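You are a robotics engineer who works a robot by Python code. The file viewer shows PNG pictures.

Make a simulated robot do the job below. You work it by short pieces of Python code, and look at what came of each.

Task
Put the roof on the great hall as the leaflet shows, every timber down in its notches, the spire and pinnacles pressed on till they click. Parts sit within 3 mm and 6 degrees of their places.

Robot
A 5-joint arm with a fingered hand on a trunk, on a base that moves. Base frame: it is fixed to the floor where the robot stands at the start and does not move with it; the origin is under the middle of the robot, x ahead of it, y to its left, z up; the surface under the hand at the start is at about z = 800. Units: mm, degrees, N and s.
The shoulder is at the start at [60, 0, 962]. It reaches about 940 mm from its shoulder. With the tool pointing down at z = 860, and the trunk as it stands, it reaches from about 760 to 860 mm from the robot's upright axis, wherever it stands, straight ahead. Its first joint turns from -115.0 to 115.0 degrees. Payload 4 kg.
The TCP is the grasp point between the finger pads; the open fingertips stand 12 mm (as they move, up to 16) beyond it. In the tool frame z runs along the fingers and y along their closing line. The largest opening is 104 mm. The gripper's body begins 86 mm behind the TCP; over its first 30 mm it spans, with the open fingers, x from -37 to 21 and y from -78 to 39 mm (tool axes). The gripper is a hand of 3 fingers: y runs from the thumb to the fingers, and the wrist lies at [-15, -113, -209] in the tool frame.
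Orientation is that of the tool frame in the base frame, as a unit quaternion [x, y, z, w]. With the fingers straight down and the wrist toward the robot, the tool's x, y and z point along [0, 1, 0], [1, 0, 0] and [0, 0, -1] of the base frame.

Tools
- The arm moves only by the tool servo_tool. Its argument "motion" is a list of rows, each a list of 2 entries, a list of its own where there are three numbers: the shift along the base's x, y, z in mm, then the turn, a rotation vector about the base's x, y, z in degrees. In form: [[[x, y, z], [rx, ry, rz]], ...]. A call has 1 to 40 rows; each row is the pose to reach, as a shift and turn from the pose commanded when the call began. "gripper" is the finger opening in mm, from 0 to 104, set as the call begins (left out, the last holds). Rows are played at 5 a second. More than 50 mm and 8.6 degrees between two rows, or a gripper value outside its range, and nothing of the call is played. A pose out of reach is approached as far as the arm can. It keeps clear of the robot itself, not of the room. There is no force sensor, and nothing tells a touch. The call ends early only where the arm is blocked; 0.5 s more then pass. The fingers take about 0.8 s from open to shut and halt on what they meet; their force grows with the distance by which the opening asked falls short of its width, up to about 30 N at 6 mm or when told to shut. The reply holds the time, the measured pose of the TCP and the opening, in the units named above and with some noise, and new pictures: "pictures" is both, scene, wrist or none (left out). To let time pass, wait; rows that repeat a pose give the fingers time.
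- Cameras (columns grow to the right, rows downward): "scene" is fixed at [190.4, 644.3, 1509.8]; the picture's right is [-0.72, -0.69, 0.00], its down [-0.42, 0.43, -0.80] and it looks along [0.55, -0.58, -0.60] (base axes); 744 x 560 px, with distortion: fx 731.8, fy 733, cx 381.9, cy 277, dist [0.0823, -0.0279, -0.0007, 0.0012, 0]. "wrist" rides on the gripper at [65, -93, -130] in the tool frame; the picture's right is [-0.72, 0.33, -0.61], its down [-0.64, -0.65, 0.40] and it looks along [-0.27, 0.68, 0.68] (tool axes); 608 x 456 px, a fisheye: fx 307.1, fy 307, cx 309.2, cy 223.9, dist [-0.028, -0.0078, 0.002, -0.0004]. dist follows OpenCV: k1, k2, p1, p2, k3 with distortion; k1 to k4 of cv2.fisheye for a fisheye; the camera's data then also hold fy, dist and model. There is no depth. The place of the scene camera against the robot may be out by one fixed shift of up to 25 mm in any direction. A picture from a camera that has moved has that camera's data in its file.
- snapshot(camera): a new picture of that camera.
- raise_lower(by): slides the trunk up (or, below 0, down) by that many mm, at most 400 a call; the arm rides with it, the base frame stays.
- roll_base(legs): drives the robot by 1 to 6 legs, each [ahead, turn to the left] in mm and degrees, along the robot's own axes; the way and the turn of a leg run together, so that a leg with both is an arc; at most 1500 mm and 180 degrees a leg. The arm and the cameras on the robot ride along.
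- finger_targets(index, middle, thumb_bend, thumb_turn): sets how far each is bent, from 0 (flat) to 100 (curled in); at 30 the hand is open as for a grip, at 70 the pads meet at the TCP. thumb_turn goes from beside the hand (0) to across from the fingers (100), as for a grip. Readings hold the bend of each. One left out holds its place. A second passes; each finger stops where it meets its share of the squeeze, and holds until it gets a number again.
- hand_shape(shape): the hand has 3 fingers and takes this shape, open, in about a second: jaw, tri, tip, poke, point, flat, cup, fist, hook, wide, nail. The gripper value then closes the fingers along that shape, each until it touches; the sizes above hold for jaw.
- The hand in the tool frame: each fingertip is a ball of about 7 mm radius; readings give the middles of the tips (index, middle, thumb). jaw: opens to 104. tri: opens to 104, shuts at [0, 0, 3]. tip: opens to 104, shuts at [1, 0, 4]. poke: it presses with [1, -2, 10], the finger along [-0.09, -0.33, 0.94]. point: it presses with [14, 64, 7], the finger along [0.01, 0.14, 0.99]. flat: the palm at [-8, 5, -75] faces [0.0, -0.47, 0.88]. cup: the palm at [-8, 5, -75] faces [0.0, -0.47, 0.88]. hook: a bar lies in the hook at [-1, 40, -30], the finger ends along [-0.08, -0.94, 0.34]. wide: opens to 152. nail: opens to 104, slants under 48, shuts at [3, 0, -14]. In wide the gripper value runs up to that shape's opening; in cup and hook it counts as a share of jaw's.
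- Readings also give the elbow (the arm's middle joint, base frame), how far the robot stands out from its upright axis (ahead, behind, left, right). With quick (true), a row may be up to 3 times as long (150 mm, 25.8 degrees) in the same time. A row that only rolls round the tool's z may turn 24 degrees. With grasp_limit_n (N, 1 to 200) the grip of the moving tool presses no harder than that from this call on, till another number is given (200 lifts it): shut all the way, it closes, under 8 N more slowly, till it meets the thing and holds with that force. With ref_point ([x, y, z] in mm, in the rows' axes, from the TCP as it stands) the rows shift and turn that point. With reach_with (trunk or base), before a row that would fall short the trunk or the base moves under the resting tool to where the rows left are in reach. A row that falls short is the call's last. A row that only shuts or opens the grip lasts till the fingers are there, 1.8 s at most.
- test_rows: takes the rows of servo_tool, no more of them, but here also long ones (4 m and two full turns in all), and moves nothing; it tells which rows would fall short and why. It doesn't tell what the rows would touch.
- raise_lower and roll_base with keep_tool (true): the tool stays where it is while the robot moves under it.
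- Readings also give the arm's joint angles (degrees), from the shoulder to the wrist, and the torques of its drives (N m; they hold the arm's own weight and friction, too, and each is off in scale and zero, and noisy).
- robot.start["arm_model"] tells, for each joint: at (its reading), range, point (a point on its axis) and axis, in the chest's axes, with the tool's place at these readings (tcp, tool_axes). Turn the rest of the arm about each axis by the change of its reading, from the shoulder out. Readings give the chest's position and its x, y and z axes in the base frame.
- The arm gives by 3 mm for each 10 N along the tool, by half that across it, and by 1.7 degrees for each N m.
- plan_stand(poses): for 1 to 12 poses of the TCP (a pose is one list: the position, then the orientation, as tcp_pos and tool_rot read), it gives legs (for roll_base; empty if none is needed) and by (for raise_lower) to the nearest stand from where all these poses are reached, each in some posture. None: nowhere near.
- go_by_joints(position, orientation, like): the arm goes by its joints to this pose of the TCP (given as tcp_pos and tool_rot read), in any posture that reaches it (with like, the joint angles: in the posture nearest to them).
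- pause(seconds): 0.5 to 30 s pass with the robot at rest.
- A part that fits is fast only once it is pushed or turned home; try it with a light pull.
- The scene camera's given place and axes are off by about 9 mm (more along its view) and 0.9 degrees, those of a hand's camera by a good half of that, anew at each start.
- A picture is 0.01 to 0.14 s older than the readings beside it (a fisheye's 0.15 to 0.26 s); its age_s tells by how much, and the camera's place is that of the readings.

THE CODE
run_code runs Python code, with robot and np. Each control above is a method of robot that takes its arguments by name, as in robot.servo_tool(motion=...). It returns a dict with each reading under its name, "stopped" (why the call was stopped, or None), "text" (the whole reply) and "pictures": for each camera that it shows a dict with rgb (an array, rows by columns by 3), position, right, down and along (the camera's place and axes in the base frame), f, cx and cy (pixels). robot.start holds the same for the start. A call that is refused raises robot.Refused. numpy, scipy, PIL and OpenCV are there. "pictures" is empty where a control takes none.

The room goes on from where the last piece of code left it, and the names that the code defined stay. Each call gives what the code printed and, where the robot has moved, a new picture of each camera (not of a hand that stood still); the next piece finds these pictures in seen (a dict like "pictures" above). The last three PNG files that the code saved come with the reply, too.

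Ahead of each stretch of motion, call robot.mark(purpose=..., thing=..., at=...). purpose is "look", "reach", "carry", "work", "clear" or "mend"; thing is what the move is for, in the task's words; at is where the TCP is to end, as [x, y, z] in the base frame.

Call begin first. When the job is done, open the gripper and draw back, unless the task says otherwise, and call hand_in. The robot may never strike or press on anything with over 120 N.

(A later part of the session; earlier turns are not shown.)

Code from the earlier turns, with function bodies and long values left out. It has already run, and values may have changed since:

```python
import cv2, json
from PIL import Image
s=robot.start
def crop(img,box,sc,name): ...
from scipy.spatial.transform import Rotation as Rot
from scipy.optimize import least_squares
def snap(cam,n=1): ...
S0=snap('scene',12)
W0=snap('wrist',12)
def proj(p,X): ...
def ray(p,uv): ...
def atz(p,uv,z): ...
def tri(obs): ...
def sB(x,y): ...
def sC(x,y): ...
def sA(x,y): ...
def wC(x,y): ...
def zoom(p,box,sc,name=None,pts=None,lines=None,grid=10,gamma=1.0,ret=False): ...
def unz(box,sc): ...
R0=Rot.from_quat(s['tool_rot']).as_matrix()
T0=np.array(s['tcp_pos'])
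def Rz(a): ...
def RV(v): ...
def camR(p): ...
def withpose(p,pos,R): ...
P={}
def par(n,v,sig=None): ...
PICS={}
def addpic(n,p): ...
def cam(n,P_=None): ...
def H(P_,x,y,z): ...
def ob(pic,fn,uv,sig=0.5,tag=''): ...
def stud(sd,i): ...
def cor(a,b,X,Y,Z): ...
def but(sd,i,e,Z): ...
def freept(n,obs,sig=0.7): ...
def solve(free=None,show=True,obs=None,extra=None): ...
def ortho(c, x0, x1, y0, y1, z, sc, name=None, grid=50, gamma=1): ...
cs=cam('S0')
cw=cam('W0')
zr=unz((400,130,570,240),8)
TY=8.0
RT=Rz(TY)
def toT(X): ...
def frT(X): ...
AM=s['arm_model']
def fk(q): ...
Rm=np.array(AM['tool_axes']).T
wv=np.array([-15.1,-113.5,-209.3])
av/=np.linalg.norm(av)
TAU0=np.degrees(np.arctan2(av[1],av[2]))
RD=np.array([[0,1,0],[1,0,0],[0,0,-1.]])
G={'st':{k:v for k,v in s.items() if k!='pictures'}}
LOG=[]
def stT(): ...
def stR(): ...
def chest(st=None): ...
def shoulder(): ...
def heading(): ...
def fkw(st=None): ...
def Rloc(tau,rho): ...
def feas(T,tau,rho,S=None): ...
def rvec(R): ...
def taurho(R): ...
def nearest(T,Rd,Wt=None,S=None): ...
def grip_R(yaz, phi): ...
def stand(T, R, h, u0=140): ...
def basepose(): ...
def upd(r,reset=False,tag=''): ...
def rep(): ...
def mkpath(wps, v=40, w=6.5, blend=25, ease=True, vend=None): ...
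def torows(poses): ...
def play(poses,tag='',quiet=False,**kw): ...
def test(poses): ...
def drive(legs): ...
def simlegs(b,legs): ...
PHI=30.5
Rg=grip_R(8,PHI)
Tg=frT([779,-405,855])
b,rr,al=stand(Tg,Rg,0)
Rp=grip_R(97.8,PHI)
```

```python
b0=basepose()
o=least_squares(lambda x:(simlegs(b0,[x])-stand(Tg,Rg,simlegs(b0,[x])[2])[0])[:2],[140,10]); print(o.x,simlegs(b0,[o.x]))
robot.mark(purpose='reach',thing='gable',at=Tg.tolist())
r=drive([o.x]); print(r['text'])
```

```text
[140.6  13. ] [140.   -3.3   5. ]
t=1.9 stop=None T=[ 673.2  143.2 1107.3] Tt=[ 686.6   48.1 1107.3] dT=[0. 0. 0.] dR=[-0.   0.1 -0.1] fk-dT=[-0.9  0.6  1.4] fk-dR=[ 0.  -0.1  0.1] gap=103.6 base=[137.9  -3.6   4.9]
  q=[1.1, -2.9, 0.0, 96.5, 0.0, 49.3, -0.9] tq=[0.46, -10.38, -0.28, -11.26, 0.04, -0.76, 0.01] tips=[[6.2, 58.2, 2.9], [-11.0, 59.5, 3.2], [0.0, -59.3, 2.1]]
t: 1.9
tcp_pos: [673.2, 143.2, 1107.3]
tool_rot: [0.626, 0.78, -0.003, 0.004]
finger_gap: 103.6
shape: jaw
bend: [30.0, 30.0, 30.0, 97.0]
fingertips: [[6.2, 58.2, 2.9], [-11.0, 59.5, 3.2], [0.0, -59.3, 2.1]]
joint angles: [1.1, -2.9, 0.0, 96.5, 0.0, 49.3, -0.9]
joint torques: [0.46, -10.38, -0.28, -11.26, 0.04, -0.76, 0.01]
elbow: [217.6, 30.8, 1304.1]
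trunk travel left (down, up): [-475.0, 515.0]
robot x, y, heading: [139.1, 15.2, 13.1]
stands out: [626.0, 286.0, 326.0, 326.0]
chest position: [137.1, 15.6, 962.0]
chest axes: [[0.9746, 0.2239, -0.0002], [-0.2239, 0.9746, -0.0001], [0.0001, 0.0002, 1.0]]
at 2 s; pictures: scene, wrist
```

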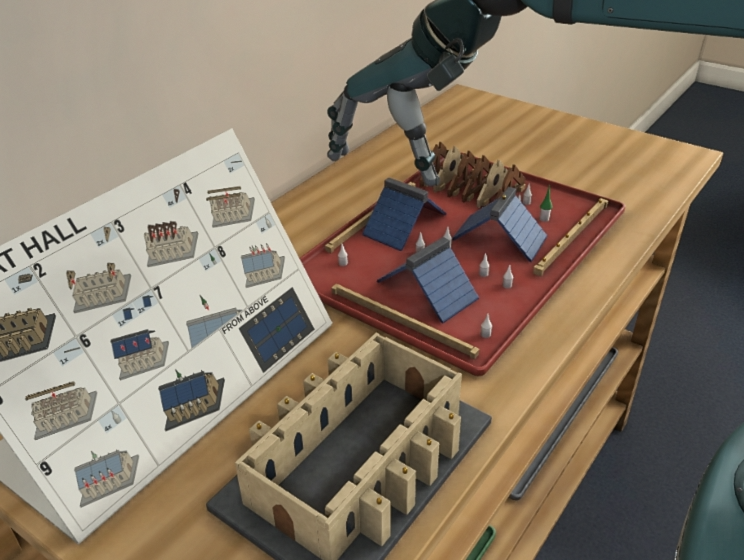

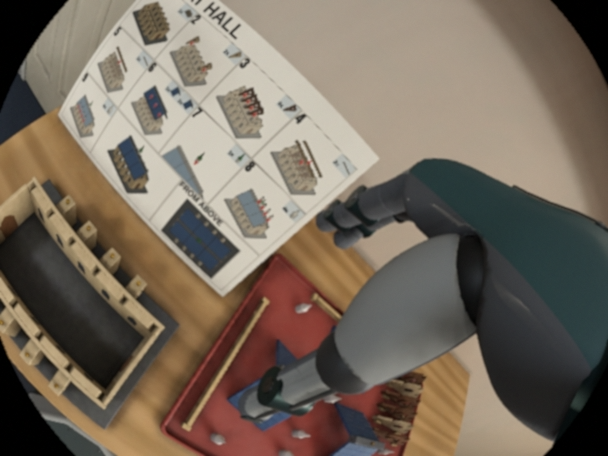

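```python
def grab(n,ns=3,nw=4):
    out=[]
    if nw: p=snap('wrist',nw); p['st']=G['st']; p['cmd']=(G['T'].copy(),G['R'].copy()); addpic('W'+n,p); out.append(p)
    if ns: p=snap('scene',ns); p['st']=G['st']; addpic('S'+n,p); out.append(p)
    return out
grab('1')
print(PICS['W1']['position'], stT()+stR()@(R0.T@(W0['position']-T0)))
ta,ro,_=taurho(Rg)
T1=frT([745,-290,1000])
ps=mkpath([(T1,ta-3,ro*0.8)]); print(len(ps)); test(ps)
```

```text
[ 567.1  187.  1237.3] [ 566.6  187.  1238.9]
11
every row is in reach
fingertips at the last pose, as now bent (base frame): [[835.0, -170.0, 996.0], [838.0, -186.0, 1002.0], [720.0, -192.0, 998.0]]
at 2 s; pictures: scene, wrist
```

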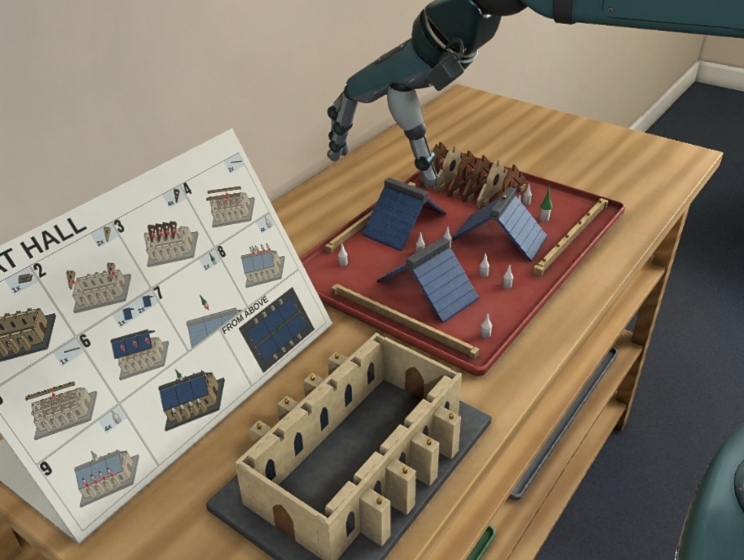

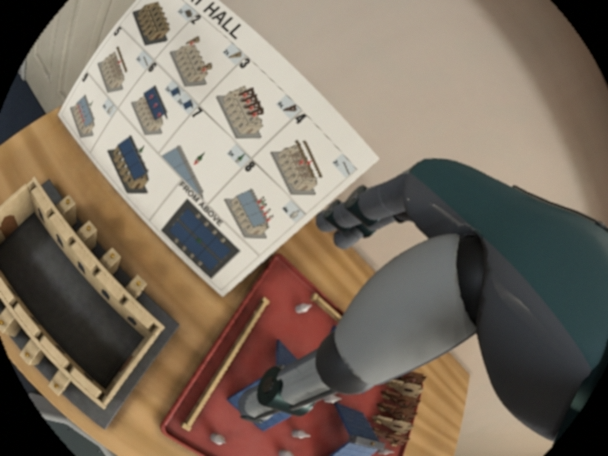

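```python
T1=frT([750,-340,1000])
ps=mkpath([(T1,ta-2,ro*0.85)])
play(ps,gripper=26); grab('2')
zoom(PICS['W2'],(100,130,420,456),4,'a.png',gamma=0.8)
```

```text
t=4.8 stop=None T=[ 789.1 -232.4  999.8] Tt=[ 749.1 -340.   999.8] dT=[-0.9 -0.1 -0.2] dR=[ 0.1  0.1 -0.1] fk-dT=[-0.7  1.1  0.6] fk-dR=[-0.  -0.1  0.1] gap=24.4 base=[137.8  -3.8   5. ]
  q=[35.8, 21.5, 0.0, 85.8, 0.0, 28.2, -37.7] tq=[0.83, -19.12, -0.42, -10.75, 0.03, -0.93, -0.01] tips=[[6.0, 19.6, 3.6], [-11.2, 20.0, 3.9], [-0.4, -21.3, 3.2]]
at 5 s; pictures: scene, wrist, a.png
```

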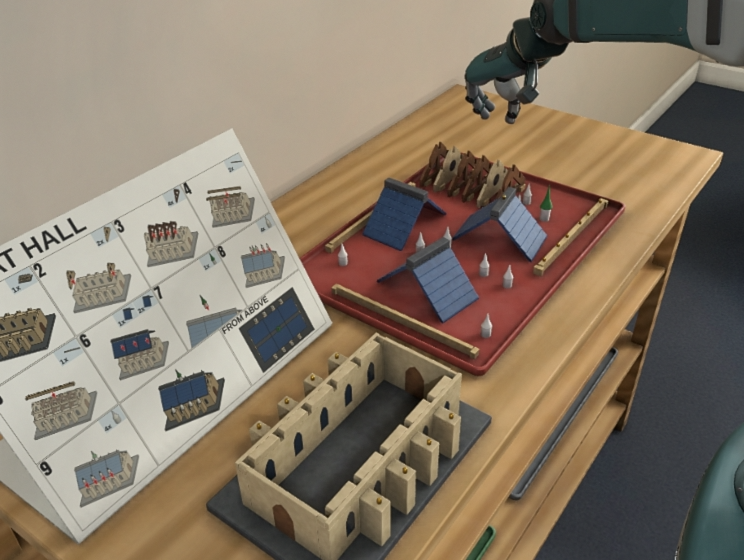

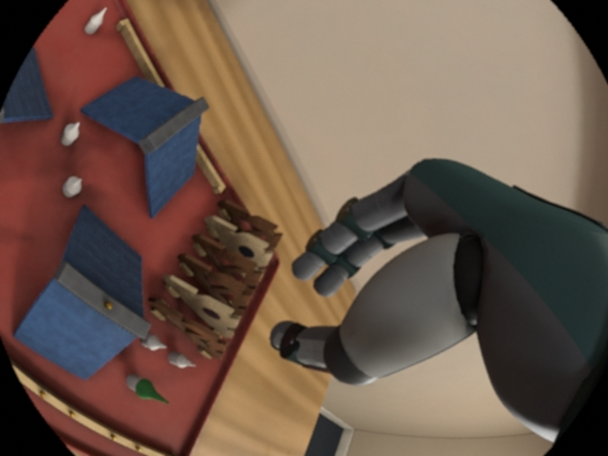

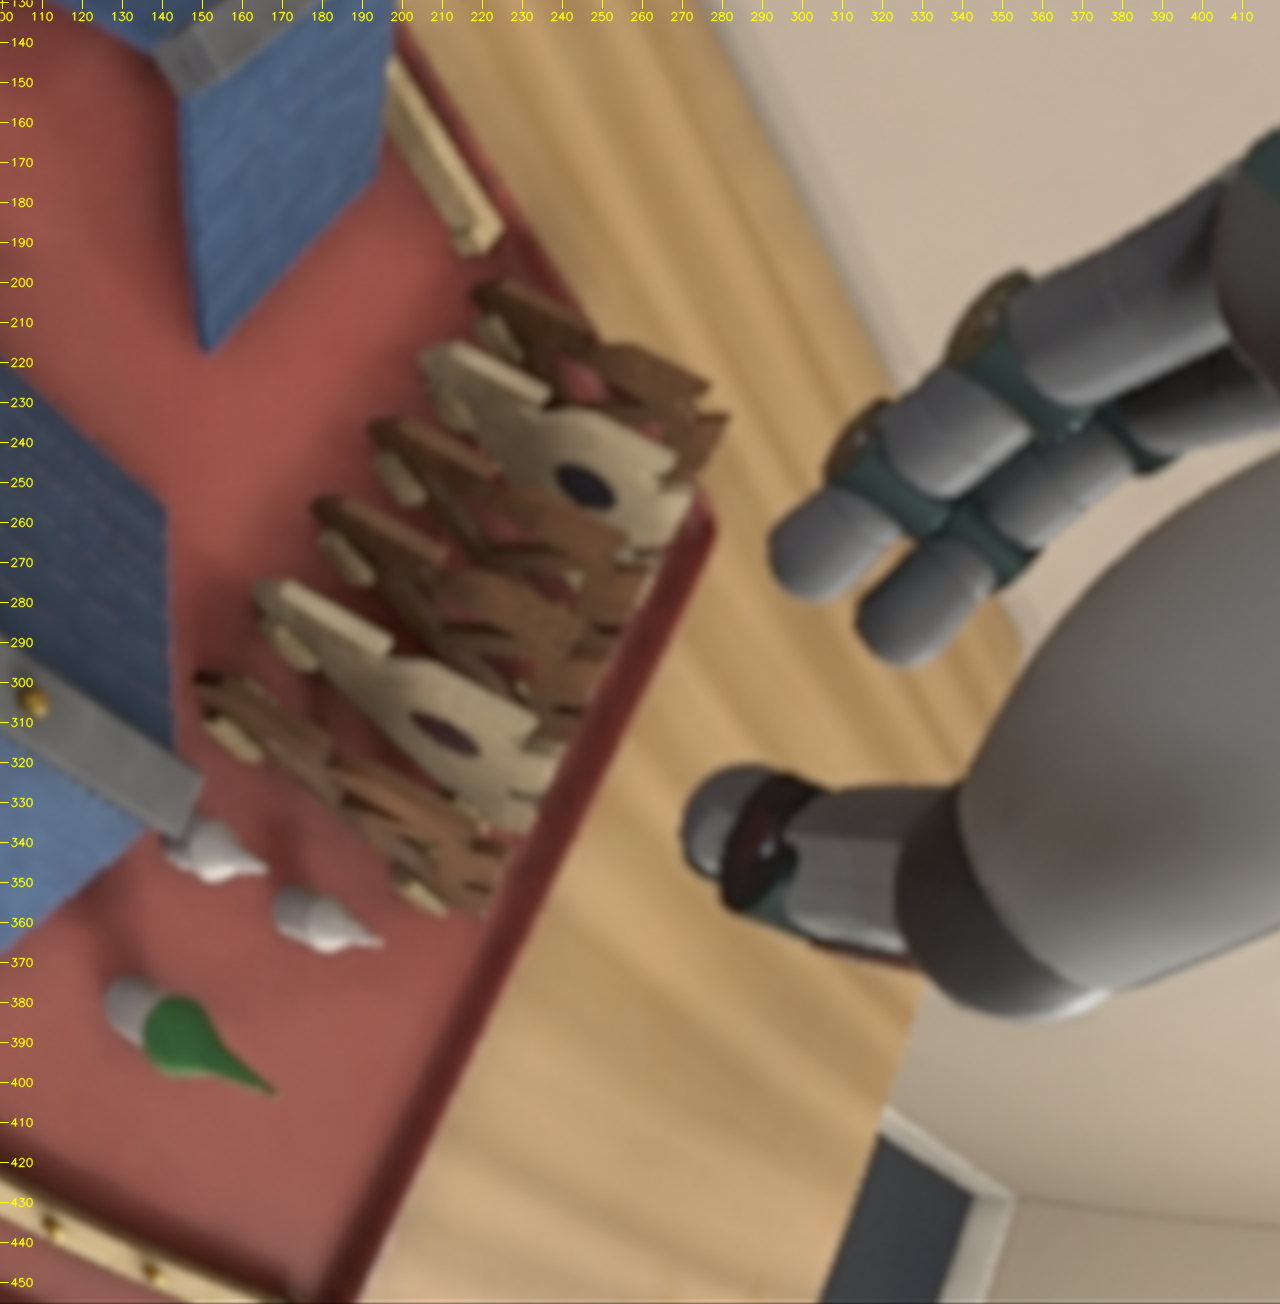

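```python
zoom(PICS['W1'],(0,170,190,435),5.5,'a.png')
zoom(PICS['W2'],(0,0,240,230),6,'b.png',gamma=0.8)
zoom(PICS['W2'],(0,226,240,456),6,'c.png',gamma=0.8)
```

```text
at 5 s; pictures: a.png, b.png, c.png
```

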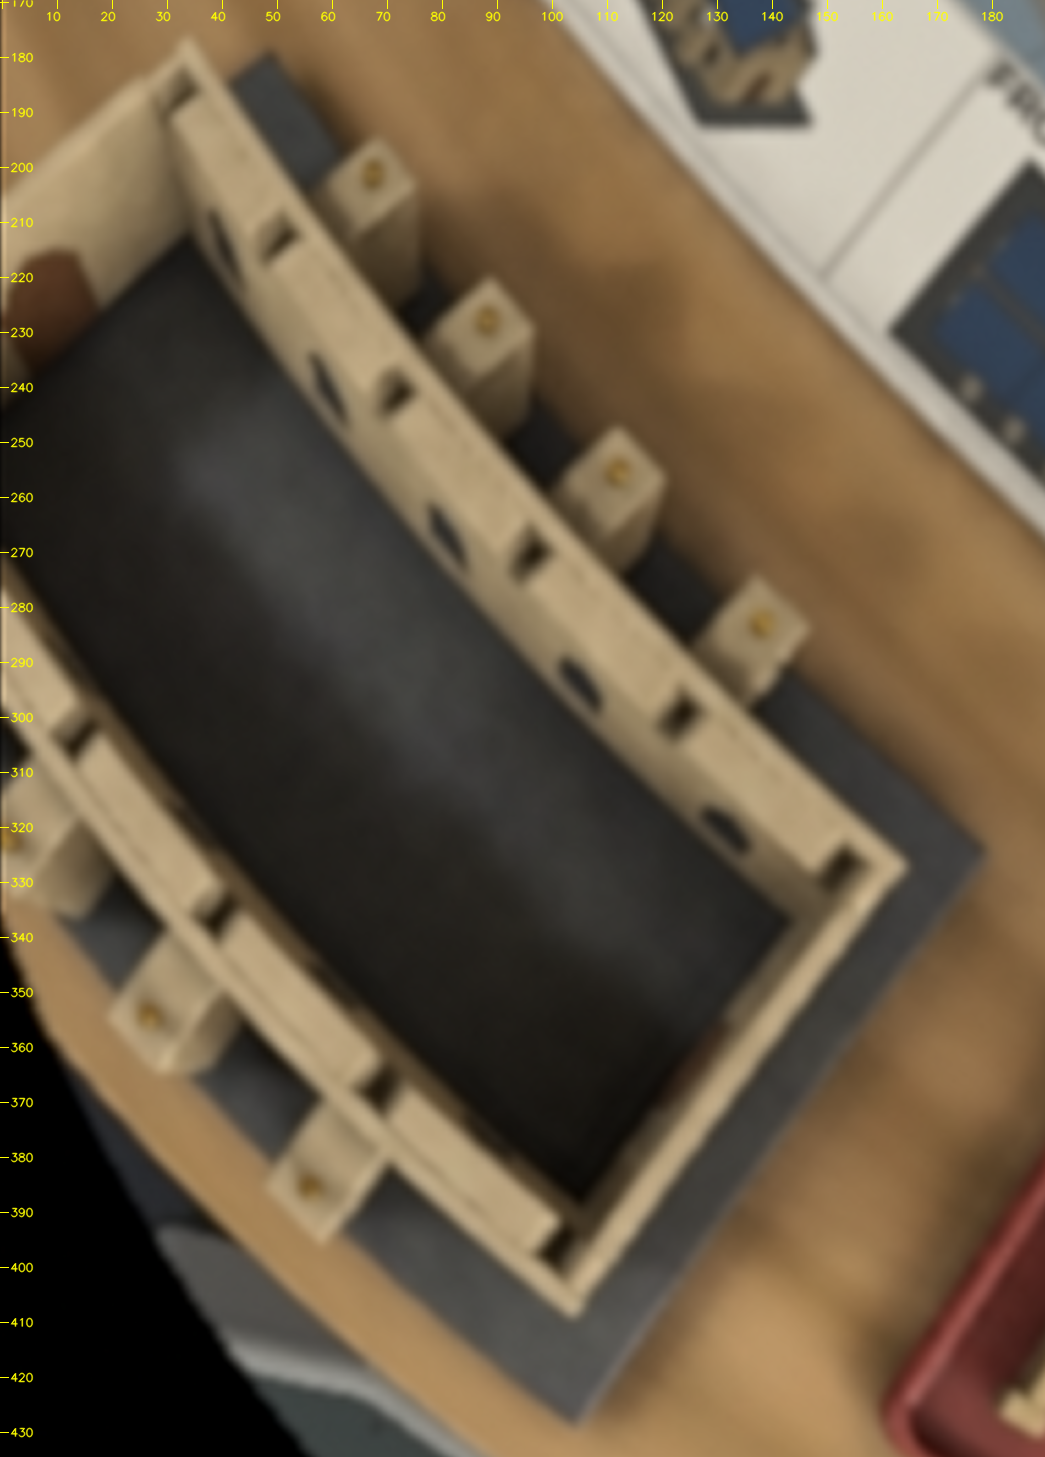

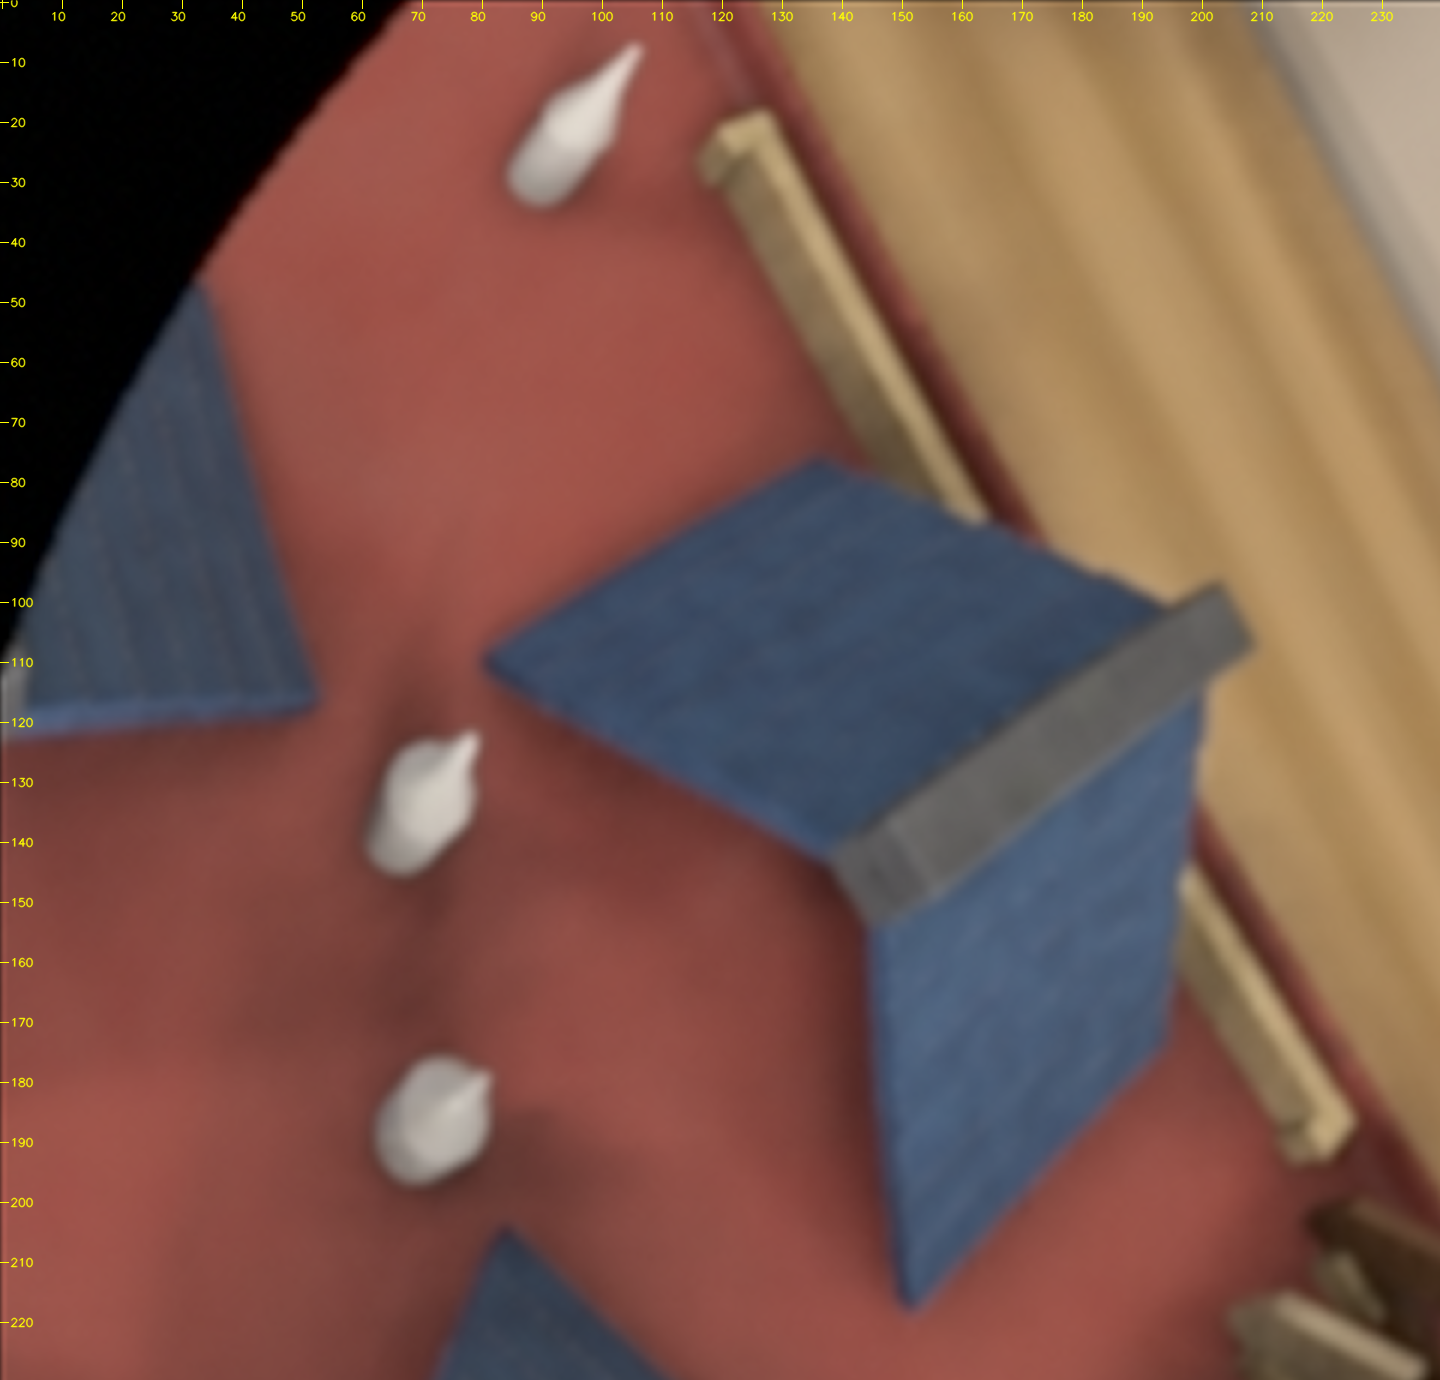

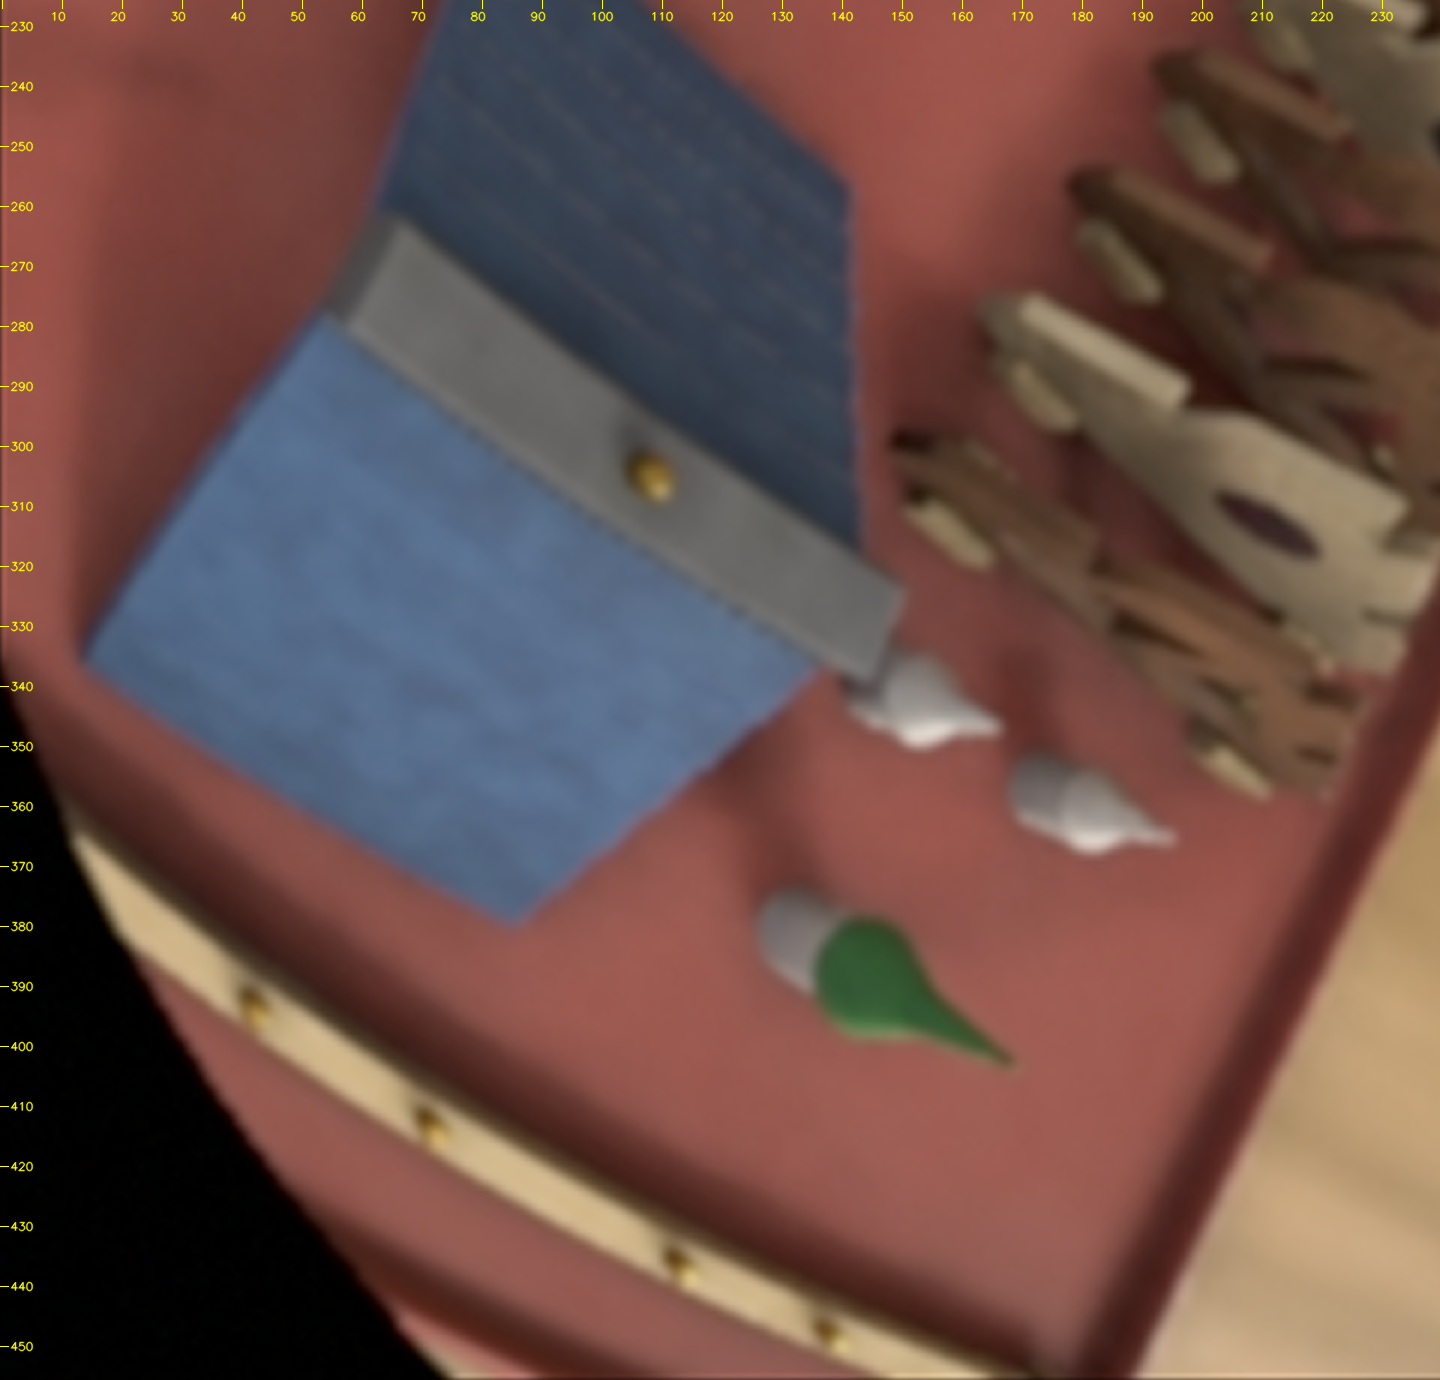

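```python
zoom(S0,(310,165,490,330),8,'a.png',gamma=0.8)
zoom(S0,(450,170,630,345),8,'b.png',gamma=0.8)
zoom(PICS['W1'],(150,140,400,456),4.5,'c.png',gamma=0.8)
```

```text
at 5 s; pictures: a.png, b.png, c.png
```

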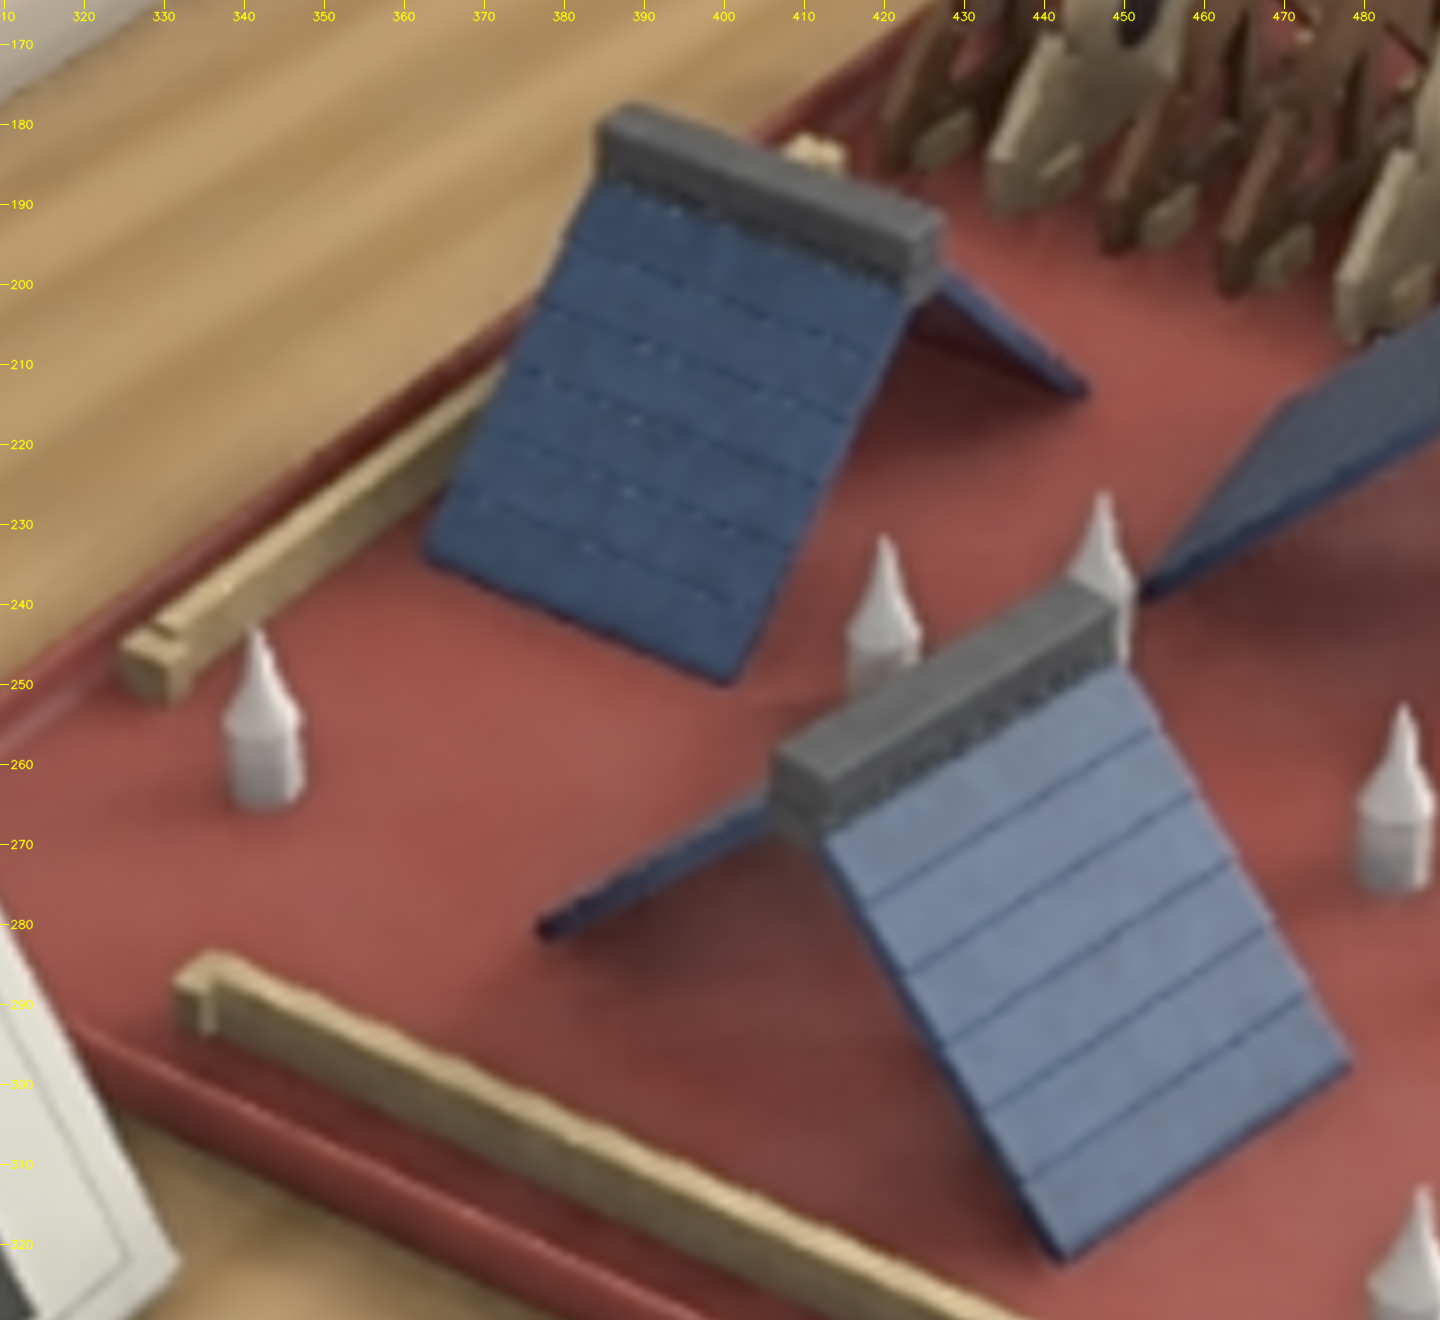

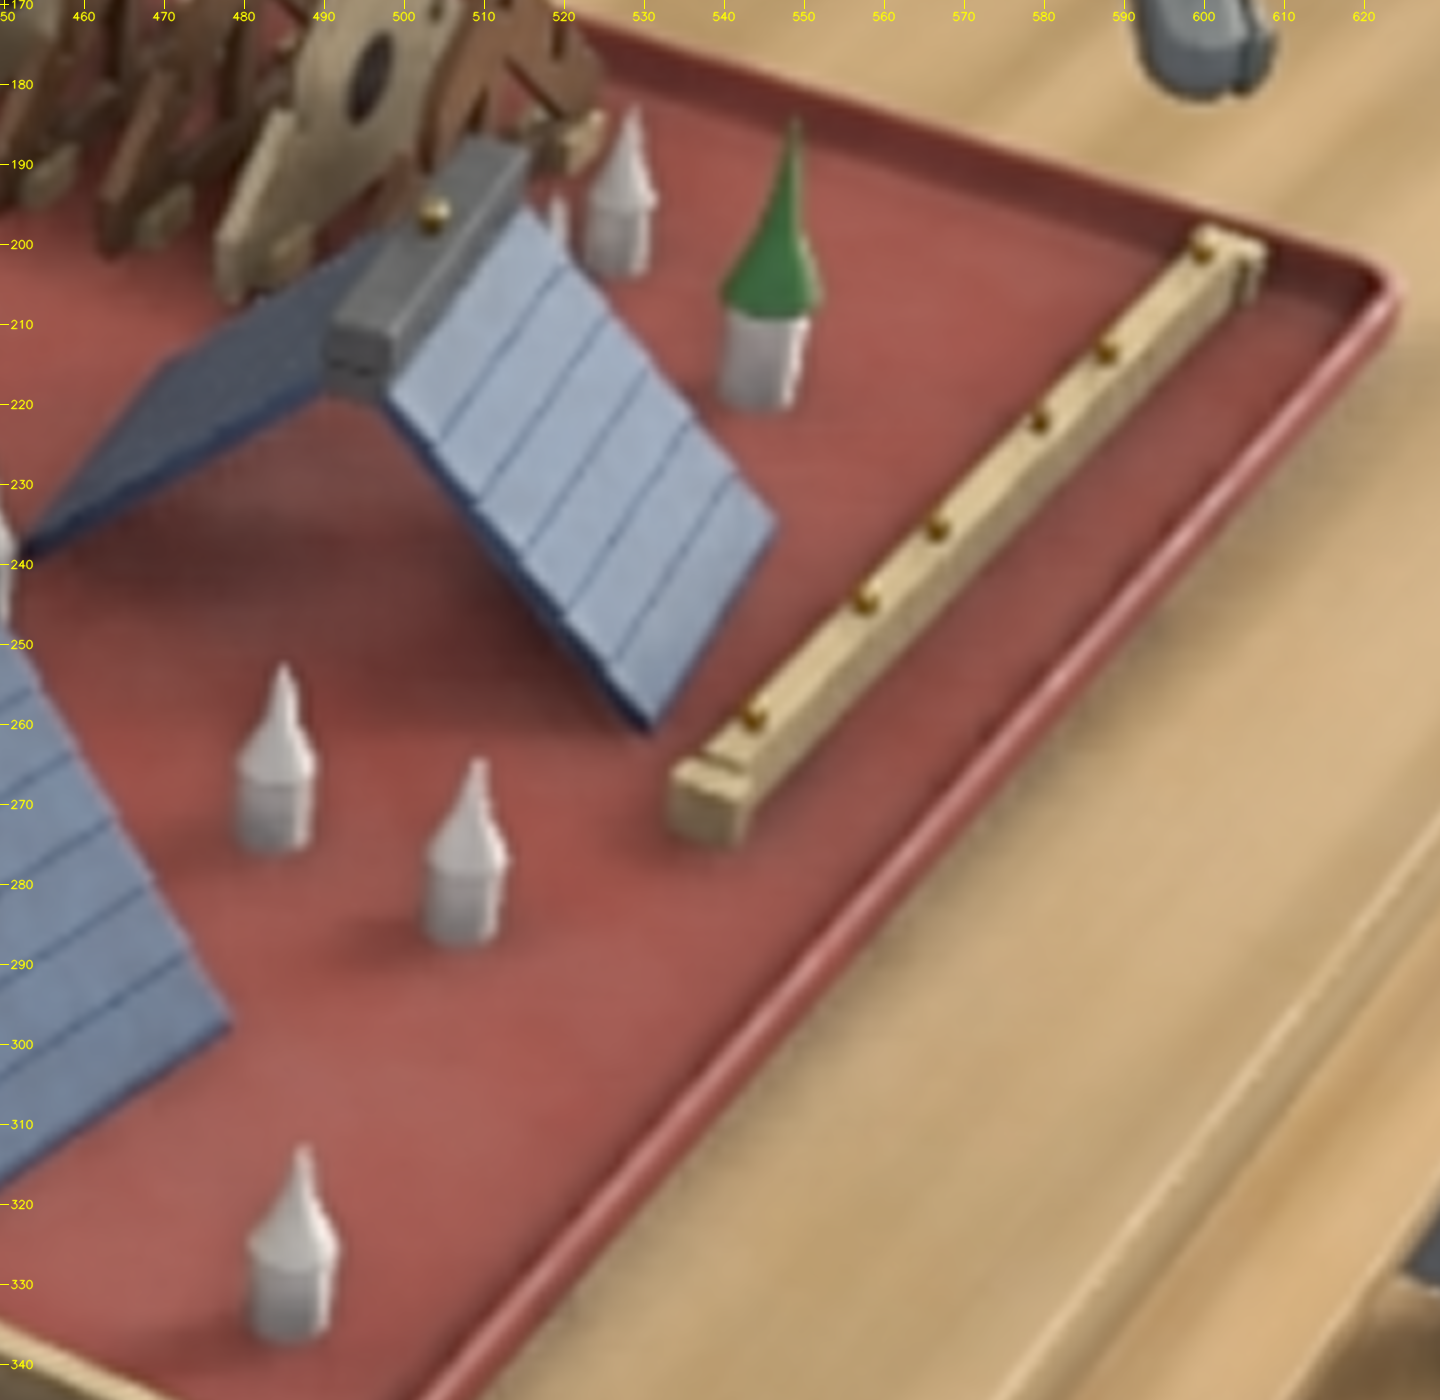

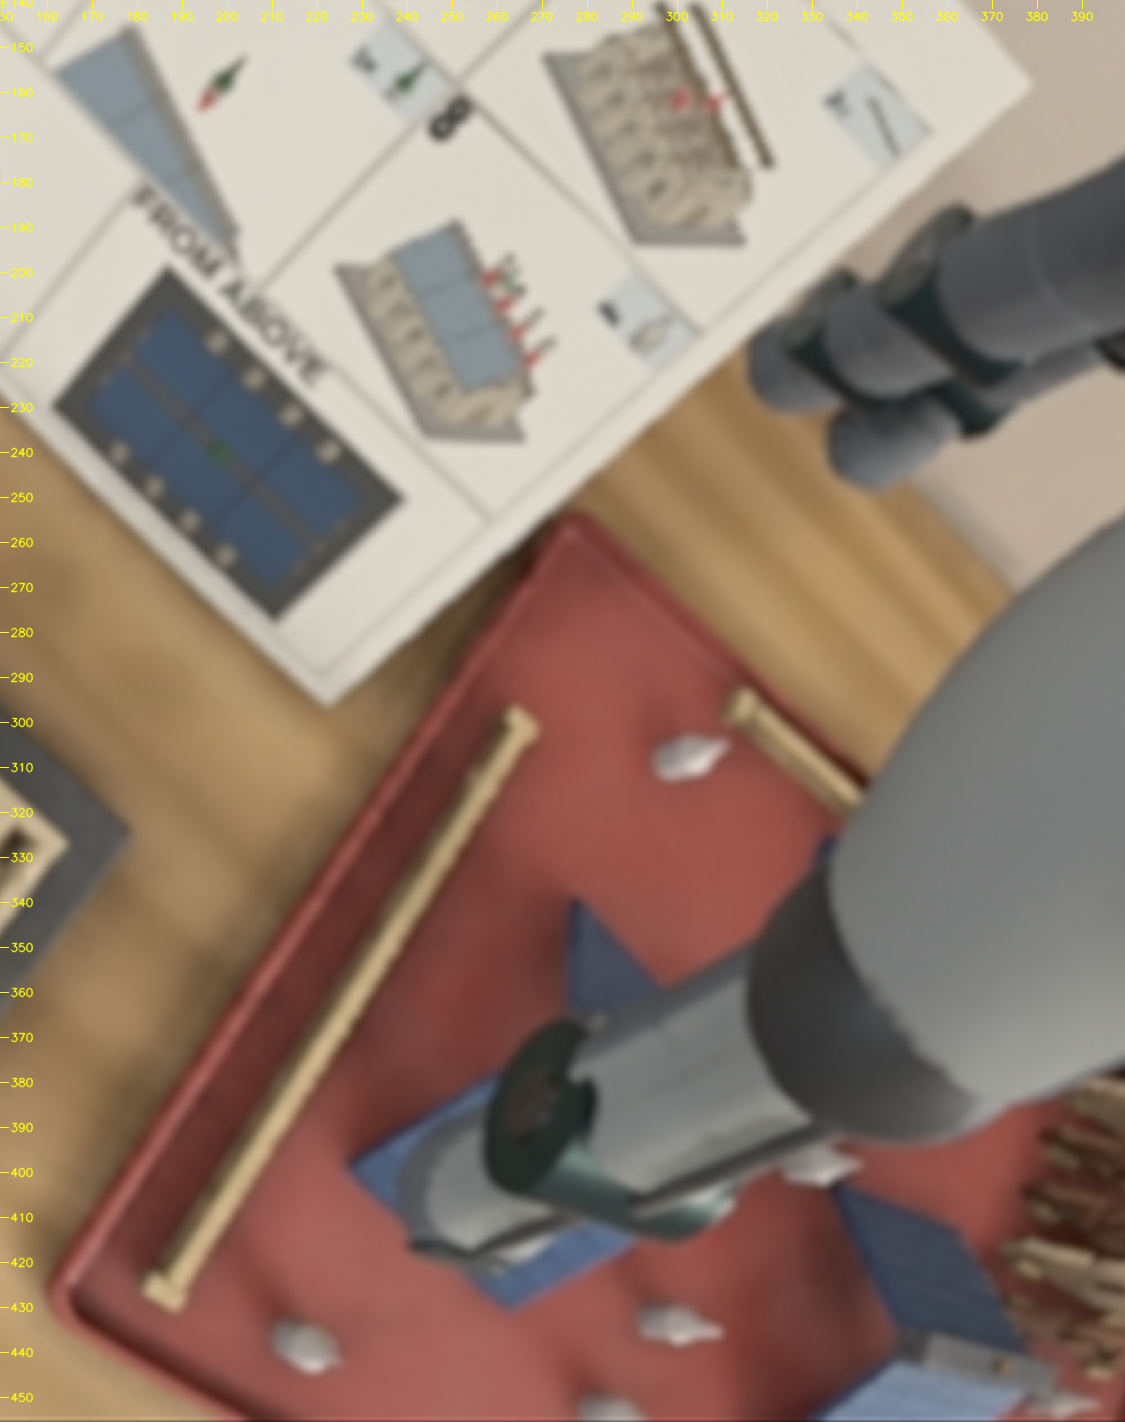

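```python
a1=unz((0,170,190,435),5.5); b2=unz((0,0,240,230),6); c2=unz((0,226,240,456),6); sa=unz((310,165,490,330),8); sb=unz((450,170,630,345),8); c1=unz((150,140,400,456),4.5); a2=unz((100,130,420,456),4)
for sd,i,uv in [(1,0,a1(374,174)),(1,1,a1(488,321)),(1,2,a1(618,471)),(1,3,a1(762,623)),(-1,3,a1(310,1186)),(-1,2,a1(150,1016))]: ob('W1',stud(sd,i),uv,0.4,f'stud{sd}{i}')
ob('W1',cor(1,1,'W2','L2','zt'),a1(186,38)); ob('W1',cor(1,-1,'W2','L2','zt'),a1(911,866)); ob('W1',cor(-1,-1,'W2','L2','zt'),a1(574,1320)); ob('W1',cor(1,1,'Wi','Li','zb'),a1(188,234))
ob('W1',cor(1,-1,'Bx','By','zb'),a1(990,851),1); ob('W1',cor(-1,-1,'Bx','By','zb'),a1(578,1430),1); ob('W1',cor(1,1,'Bx','By','zb'),a1(272,48),1)
for a,uv in [((1,3,1,'zbu'),a1(757,574)),((1,3,-1,'zbu'),a1(812,629)),((1,2,1,'zbu'),a1(618,424)),((1,2,-1,'zbu'),a1(668,478)),((1,1,1,'zbu'),a1(492,275)),((1,1,-1,'zbu'),a1(537,330)),((-1,3,1,'zbu'),a1(265,1187)),((-1,3,-1,'zbu'),a1(322,1245)),((-1,2,1,'zbu'),a1(107,1018))]: ob('W1',but(*a),uv,0.5,str(a))
def addob(n,pic,uv,sig=0.7): ob(pic,lambda P,n=n:P['p_'+n],uv,sig,n)
addob('leaf TR','W1',c1(1035,83)); addob('leaf BR','W1',c1(327,710)); addob('purl end1','W1',c1(165,1291)); addob('purl end2','W1',c1(520,721)); addob('pinF','W1',c1(727,745)); addob('pinA tip','W1',c1(340,1362)); addob('pinC tip','W1',c1(723,1332)); addob('pinD','W1',c1(860,1166))
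addob('roofA c1','W1',c1(346,1168));addob('roofA c2','W1',c1(510,1311))
addob('pinF','W2',b2(637,47)); addob('pinE','W2',b2(474,738)); addob('pinD','W2',b2(486,1078)); addob('roofC','W2',c2(80,662))
freept('pinG',[('S0',sb(558,197)),('W2',c2(998,728))]); freept('pinH',[('S0',sb(633,106)),('W2',c2(1174,839))]); freept('spire',[('S0',sb(795,115)),('W2',c2(1015,1063))])
freept('Cstud',[('S0',sb(433,214)),('W2',c2(650,475)),('W1',c1(1003,1365))],0.5)
freept('Cc2',[('S0',sb(779,521)),('W2',c2(515,928))]); freept('Cc3',[('S0',sb(20,552)),('W2',b2(505,1224)),('W1',c1(833,1183))]); freept('Cc4',[('S0',sb(163,362)),('W2',c2(852,187)),('W1',c1(958,1227))])
freept('Ct1',[('S0',sb(532,150)),('W2',c2(873,683))]);freept('Ct2',[('S0',sb(477,137)),('W2',c2(909,592))]);freept('Ct3',[('S0',sb(388,338)),('W2',c2(347,325))]);freept('Ct4',[('S0',sb(327,322)),('W2',c2(400,217))])
freept('Bc1',[('S0',sa(732,680)),('W2',b2(482,658))]);freept('Bc2',[('S0',sa(422,548)),('W2',b2(820,455))]);freept('Bc3',[('S0',sa(1090,387)),('W2',b2(908,1318))])
freept('Bt1',[('S0',sa(597,123)),('W2',b2(1221,579))]);freept('Bt2',[('S0',sa(630,100)),('W2',b2(1258,647))]);freept('Bt3',[('S0',sa(945,214)),('W2',b2(932,895))]);freept('Bt4',[('S0',sa(912,240)),('W2',b2(888,820))])
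for i,(a,b) in enumerate([((936,529),(254,1006)),((1039,421),(431,1124)),((1106,353),(680,1266)),((1202,251),(829,1333))]): pass
print([atz(cam('S0'),sb(*a),815)[0] for a in [(753,717),(866,601),(936,529),(1039,421),(1106,353),(1202,251)]],[atz(cam('W2'),c2(*a),815)[0] for a in [(254,1006),(431,1124),(680,1266),(829,1333)]])
freept('g1win',[('S0',zr(422,283)),('W2',a2(585,486))],0.5); freept('g2win',[('S0',zr(771,397)),('W2',a2(445,733))],0.5)
solve()
```

```text
[array([ 645.6, -186.7,  815. ]), array([ 651.5, -234.8,  815. ]), array([ 655.3, -265.9,  815. ]), array([ 661.6, -314.1,  815. ]), array([ 665.4, -346. ,  815. ]), array([ 672.1, -395.1,  815. ])] [array([ 648.1, -230.4,  815. ]), array([ 652.5, -262.7,  815. ]), array([ 658.3, -311.8,  815. ]), array([ 662.9, -343.6,  815. ])]
cost 46.838052972812505 n 360
s_t [-7.55, 3.9, -16.13] +- [2.48, 3.36, 2.46]
s_r [-0.7, -0.41, 0.33] +- [0.11, 0.14, 0.13]
w_t [-1.7, -6.74, 15.53] +- [0.99, 1.21, 1.91]
w_r [-0.11, 0.12, -0.31] +- [0.18, 0.19, 0.18]
e_tW0 [0.19, -0.14, -0.27] +- [0.4, 0.39, 0.39]
e_rW0 [0.0, -0.04, -0.01] +- [0.13, 0.14, 0.13]
hall [586.71, 278.58, 7.84] +- [1.64, 1.73, 0.16]
W2 [62.04] +- [0.35]
L2 [122.19] +- [0.62]
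zt [883.12] +- [2.17]
zb [812.86] +- [2.39]
pitch [45.05] +- [0.23]
sx [81.65] +- [0.39]
zs [873.5] +- [2.18]
bx [89.99] +- [0.43]
bw [7.82] +- [0.13]
zbu [870.95] +- [2.19]
Bx [95.83] +- [0.73]
By [144.57] +- [0.87]
Wi [46.7] +- [0.56]
Li [116.49] +- [0.84]
p_leaf TR [932.16, 155.26, 1066.2] +- [3.36, 1.95, 2.0]
p_leaf BR [785.15, 133.19, 805.67] +- [2.53, 1.95, 3.13]
p_leaf BL [726.79, 549.3, 801.82] +- [3.08, 2.66, 3.49]
p_pinA tip [613.3, 2.16, 842.87] +- [1.49, 1.73, 1.85]
p_pinB tip [656.02, -109.18, 842.86] +- [1.77, 2.12, 1.96]
p_pinC tip [700.67, -107.83, 842.87] +- [1.69, 2.05, 1.96]
p_pinD [789.12, -124.92, 842.73] +- [1.69, 1.91, 1.9]
p_pinE [809.56, -83.25, 842.99] +- [1.76, 1.88, 1.9]
p_pinF [877.93, 23.19, 842.85] +- [1.98, 1.95, 1.86]
p_roofA c1 [672.01, 24.21, 804.56] +- [1.93, 2.05, 3.11]
p_roofA c2 [668.59, -53.68, 805.95] +- [1.96, 2.4, 3.34]
p_purl end1 [597.76, 47.41, 814.89] +- [1.64, 1.86, 2.88]
p_purl end2 [833.23, 81.8, 815.37] +- [2.88, 2.13, 3.29]
p_roofC [665.13, -182.81, 806.84] +- [1.55, 2.06, 2.49]
e_tW1 [-0.07, 0.14, 0.36] +- [0.39, 0.39, 0.41]
e_rW1 [-0.0, -0.09, 0.0] +- [0.14, 0.15, 0.13]
e_tW2 [-0.07, 0.0, -0.1] +- [0.4, 0.39, 0.39]
e_rW2 [-0.05, 0.15, -0.04] +- [0.17, 0.18, 0.16]
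p_pinG [765.17, -285.48, 840.25] +- [2.06, 3.16, 3.17]
p_pinH [773.25, -324.15, 842.59] +- [2.33, 3.92, 3.55]
p_spire [720.51, -299.21, 871.76] +- [1.77, 3.17, 2.83]
p_Cstud [740.45, -201.21, 883.92] +- [1.57, 2.09, 2.07]
p_Cc2 [686.73, -258.86, 806.93] +- [1.67, 2.51, 2.62]
p_Cc3 [793.96, -144.33, 806.96] +- [1.84, 2.06, 2.37]
p_Cc4 [816.79, -220.21, 807.06] +- [2.13, 2.5, 2.77]
p_Ct1 [745.85, -242.46, 878.3] +- [1.78, 2.61, 2.75]
p_Ct2 [757.76, -238.56, 878.32] +- [1.86, 2.6, 2.79]
p_Ct3 [723.53, -166.51, 878.5] +- [1.51, 1.93, 2.25]
p_Ct4 [735.84, -162.22, 878.9] +- [1.55, 1.92, 2.26]
p_Bc1 [833.61, -64.23, 806.56] +- [1.96, 1.99, 2.27]
p_Bc2 [912.59, -53.84, 807.76] +- [2.32, 2.13, 2.31]
p_Bc3 [850.51, -198.19, 805.71] +- [2.43, 2.43, 2.95]
p_Bt1 [918.95, -114.41, 880.19] +- [2.4, 2.09, 2.09]
p_Bt2 [921.64, -127.19, 879.15] +- [2.47, 2.12, 2.14]
p_Bt3 [842.99, -136.86, 879.57] +- [2.07, 1.97, 2.19]
p_Bt4 [841.82, -125.1, 879.45] +- [2.03, 1.95, 2.14]
p_g1win [919.86, -295.06, 834.7] +- [3.32, 3.48, 3.1]
p_g2win [831.36, -308.83, 833.63] +- [2.65, 3.56, 3.22]
  res S0 tip [504. 142.] [0.1 0.6]
  res W0 tip [325.8 221.2] [-0.9  0.7]
  res S0 tip [512.2 137.6] [ 0.1 -0.3]
  res W0 tip [341.8 237.8] [ 1.6 -0.2]
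  res S0 tip [599.2 175. ] [-0.3  0.4]
  res W0 tip [254.1 404.1] [ 1.4 -1.6]
at 5 s; pictures: none, as the robot has not moved
```

```python
def planeview(c,O,ex,ey,x0,x1,y0,y1,sc,gamma=0.8,grid=10,polys=None):
    xs=np.arange(x0,x1,1/sc); ys=np.arange(y1,y0,-1/sc); Y,X=np.meshgrid(ys,xs,indexing='ij')
    pts=np.array(O)+X.reshape(-1,1)*np.array(ex)+Y.reshape(-1,1)*np.array(ey)
    uv=proj(c,pts).reshape(len(ys),len(xs),2).astype(np.float32)
    im=cv2.remap(c['rgbf'] if 'rgbf' in c else c['rgb'].astype(np.float32),uv[...,0],uv[...,1],cv2.INTER_CUBIC); im=(255*(np.clip(im,0,255)/255.)**gamma).astype(np.uint8)
    if grid:
        for x in range(int(np.ceil(x0/grid))*grid,int(x1),grid):
            cv2.putText(im,str(x),(int((x-x0)*sc)-10,12),0,0.4,(255,255,0),1,cv2.LINE_AA)
            for y in range(int(np.ceil(y0/grid))*grid,int(y1),grid): cv2.drawMarker(im,(int(round((x-x0)*sc)),int(round((y1-y)*sc))),(0,255,255),0,5,1)
        for y in range(int(np.ceil(y0/grid))*grid,int(y1),grid): cv2.putText(im,str(y),(2,int((y1-y)*sc)+4),0,0.4,(255,255,0),1,cv2.LINE_AA)
    if polys:
        for pl in polys:
            q=np.array(pl,float); q=np.c_[(q[:,0]-x0)*sc,(y1-q[:,1])*sc]; cv2.polylines(im,[np.round(q*16).astype(np.int32)],False,(255,0,255),1,cv2.LINE_AA,4)
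    return im
def save(ims,name,ax=0): Image.fromarray(np.concatenate(ims,ax)).save(name)
ev=frT([0,1,0]); eu=frT([1,0,0]); ez=np.array([0,0,1.])
print(toT(P['p_g1win']),toT(P['p_g2win']))
for n,f in(('g1win','a.png'),('g2win','b.png')):
    O=P['p_'+n].copy(); O[2]=800
    save([planeview(cam(c),O,-ev,ez,-70,70,-5,80,8) for c in('S0','W2')],f)
O=P['p_g2win']-30*eu; O[2]=800
save([planeview(cam(c),O,-ev,ez,-70,70,-5,80,8) for c in('S0','W2')],'c.png')
st=PICS['W2']['st']; tp=np.array(st['tcp_pos'])+np.array(st['fingertips'])@Rot.from_quat(st['tool_rot']).as_matrix().T
print(proj(cam('W2'),tp),proj(PICS['W2'],tp),proj(cam('S2'),tp))
```

```text
[ 869.8 -420.2  834.7] [ 780.3 -421.5  833.6]
[[307.1 267.9]
 [328.5 285.3]
 [289.  336.8]] [[304.6 254.3]
 [324.7 270.8]
 [288.1 316. ]] [[484.8 113.4]
 [490.3 105.6]
 [509.9 117.3]]
at 5 s; pictures: a.png, b.png, c.png
```

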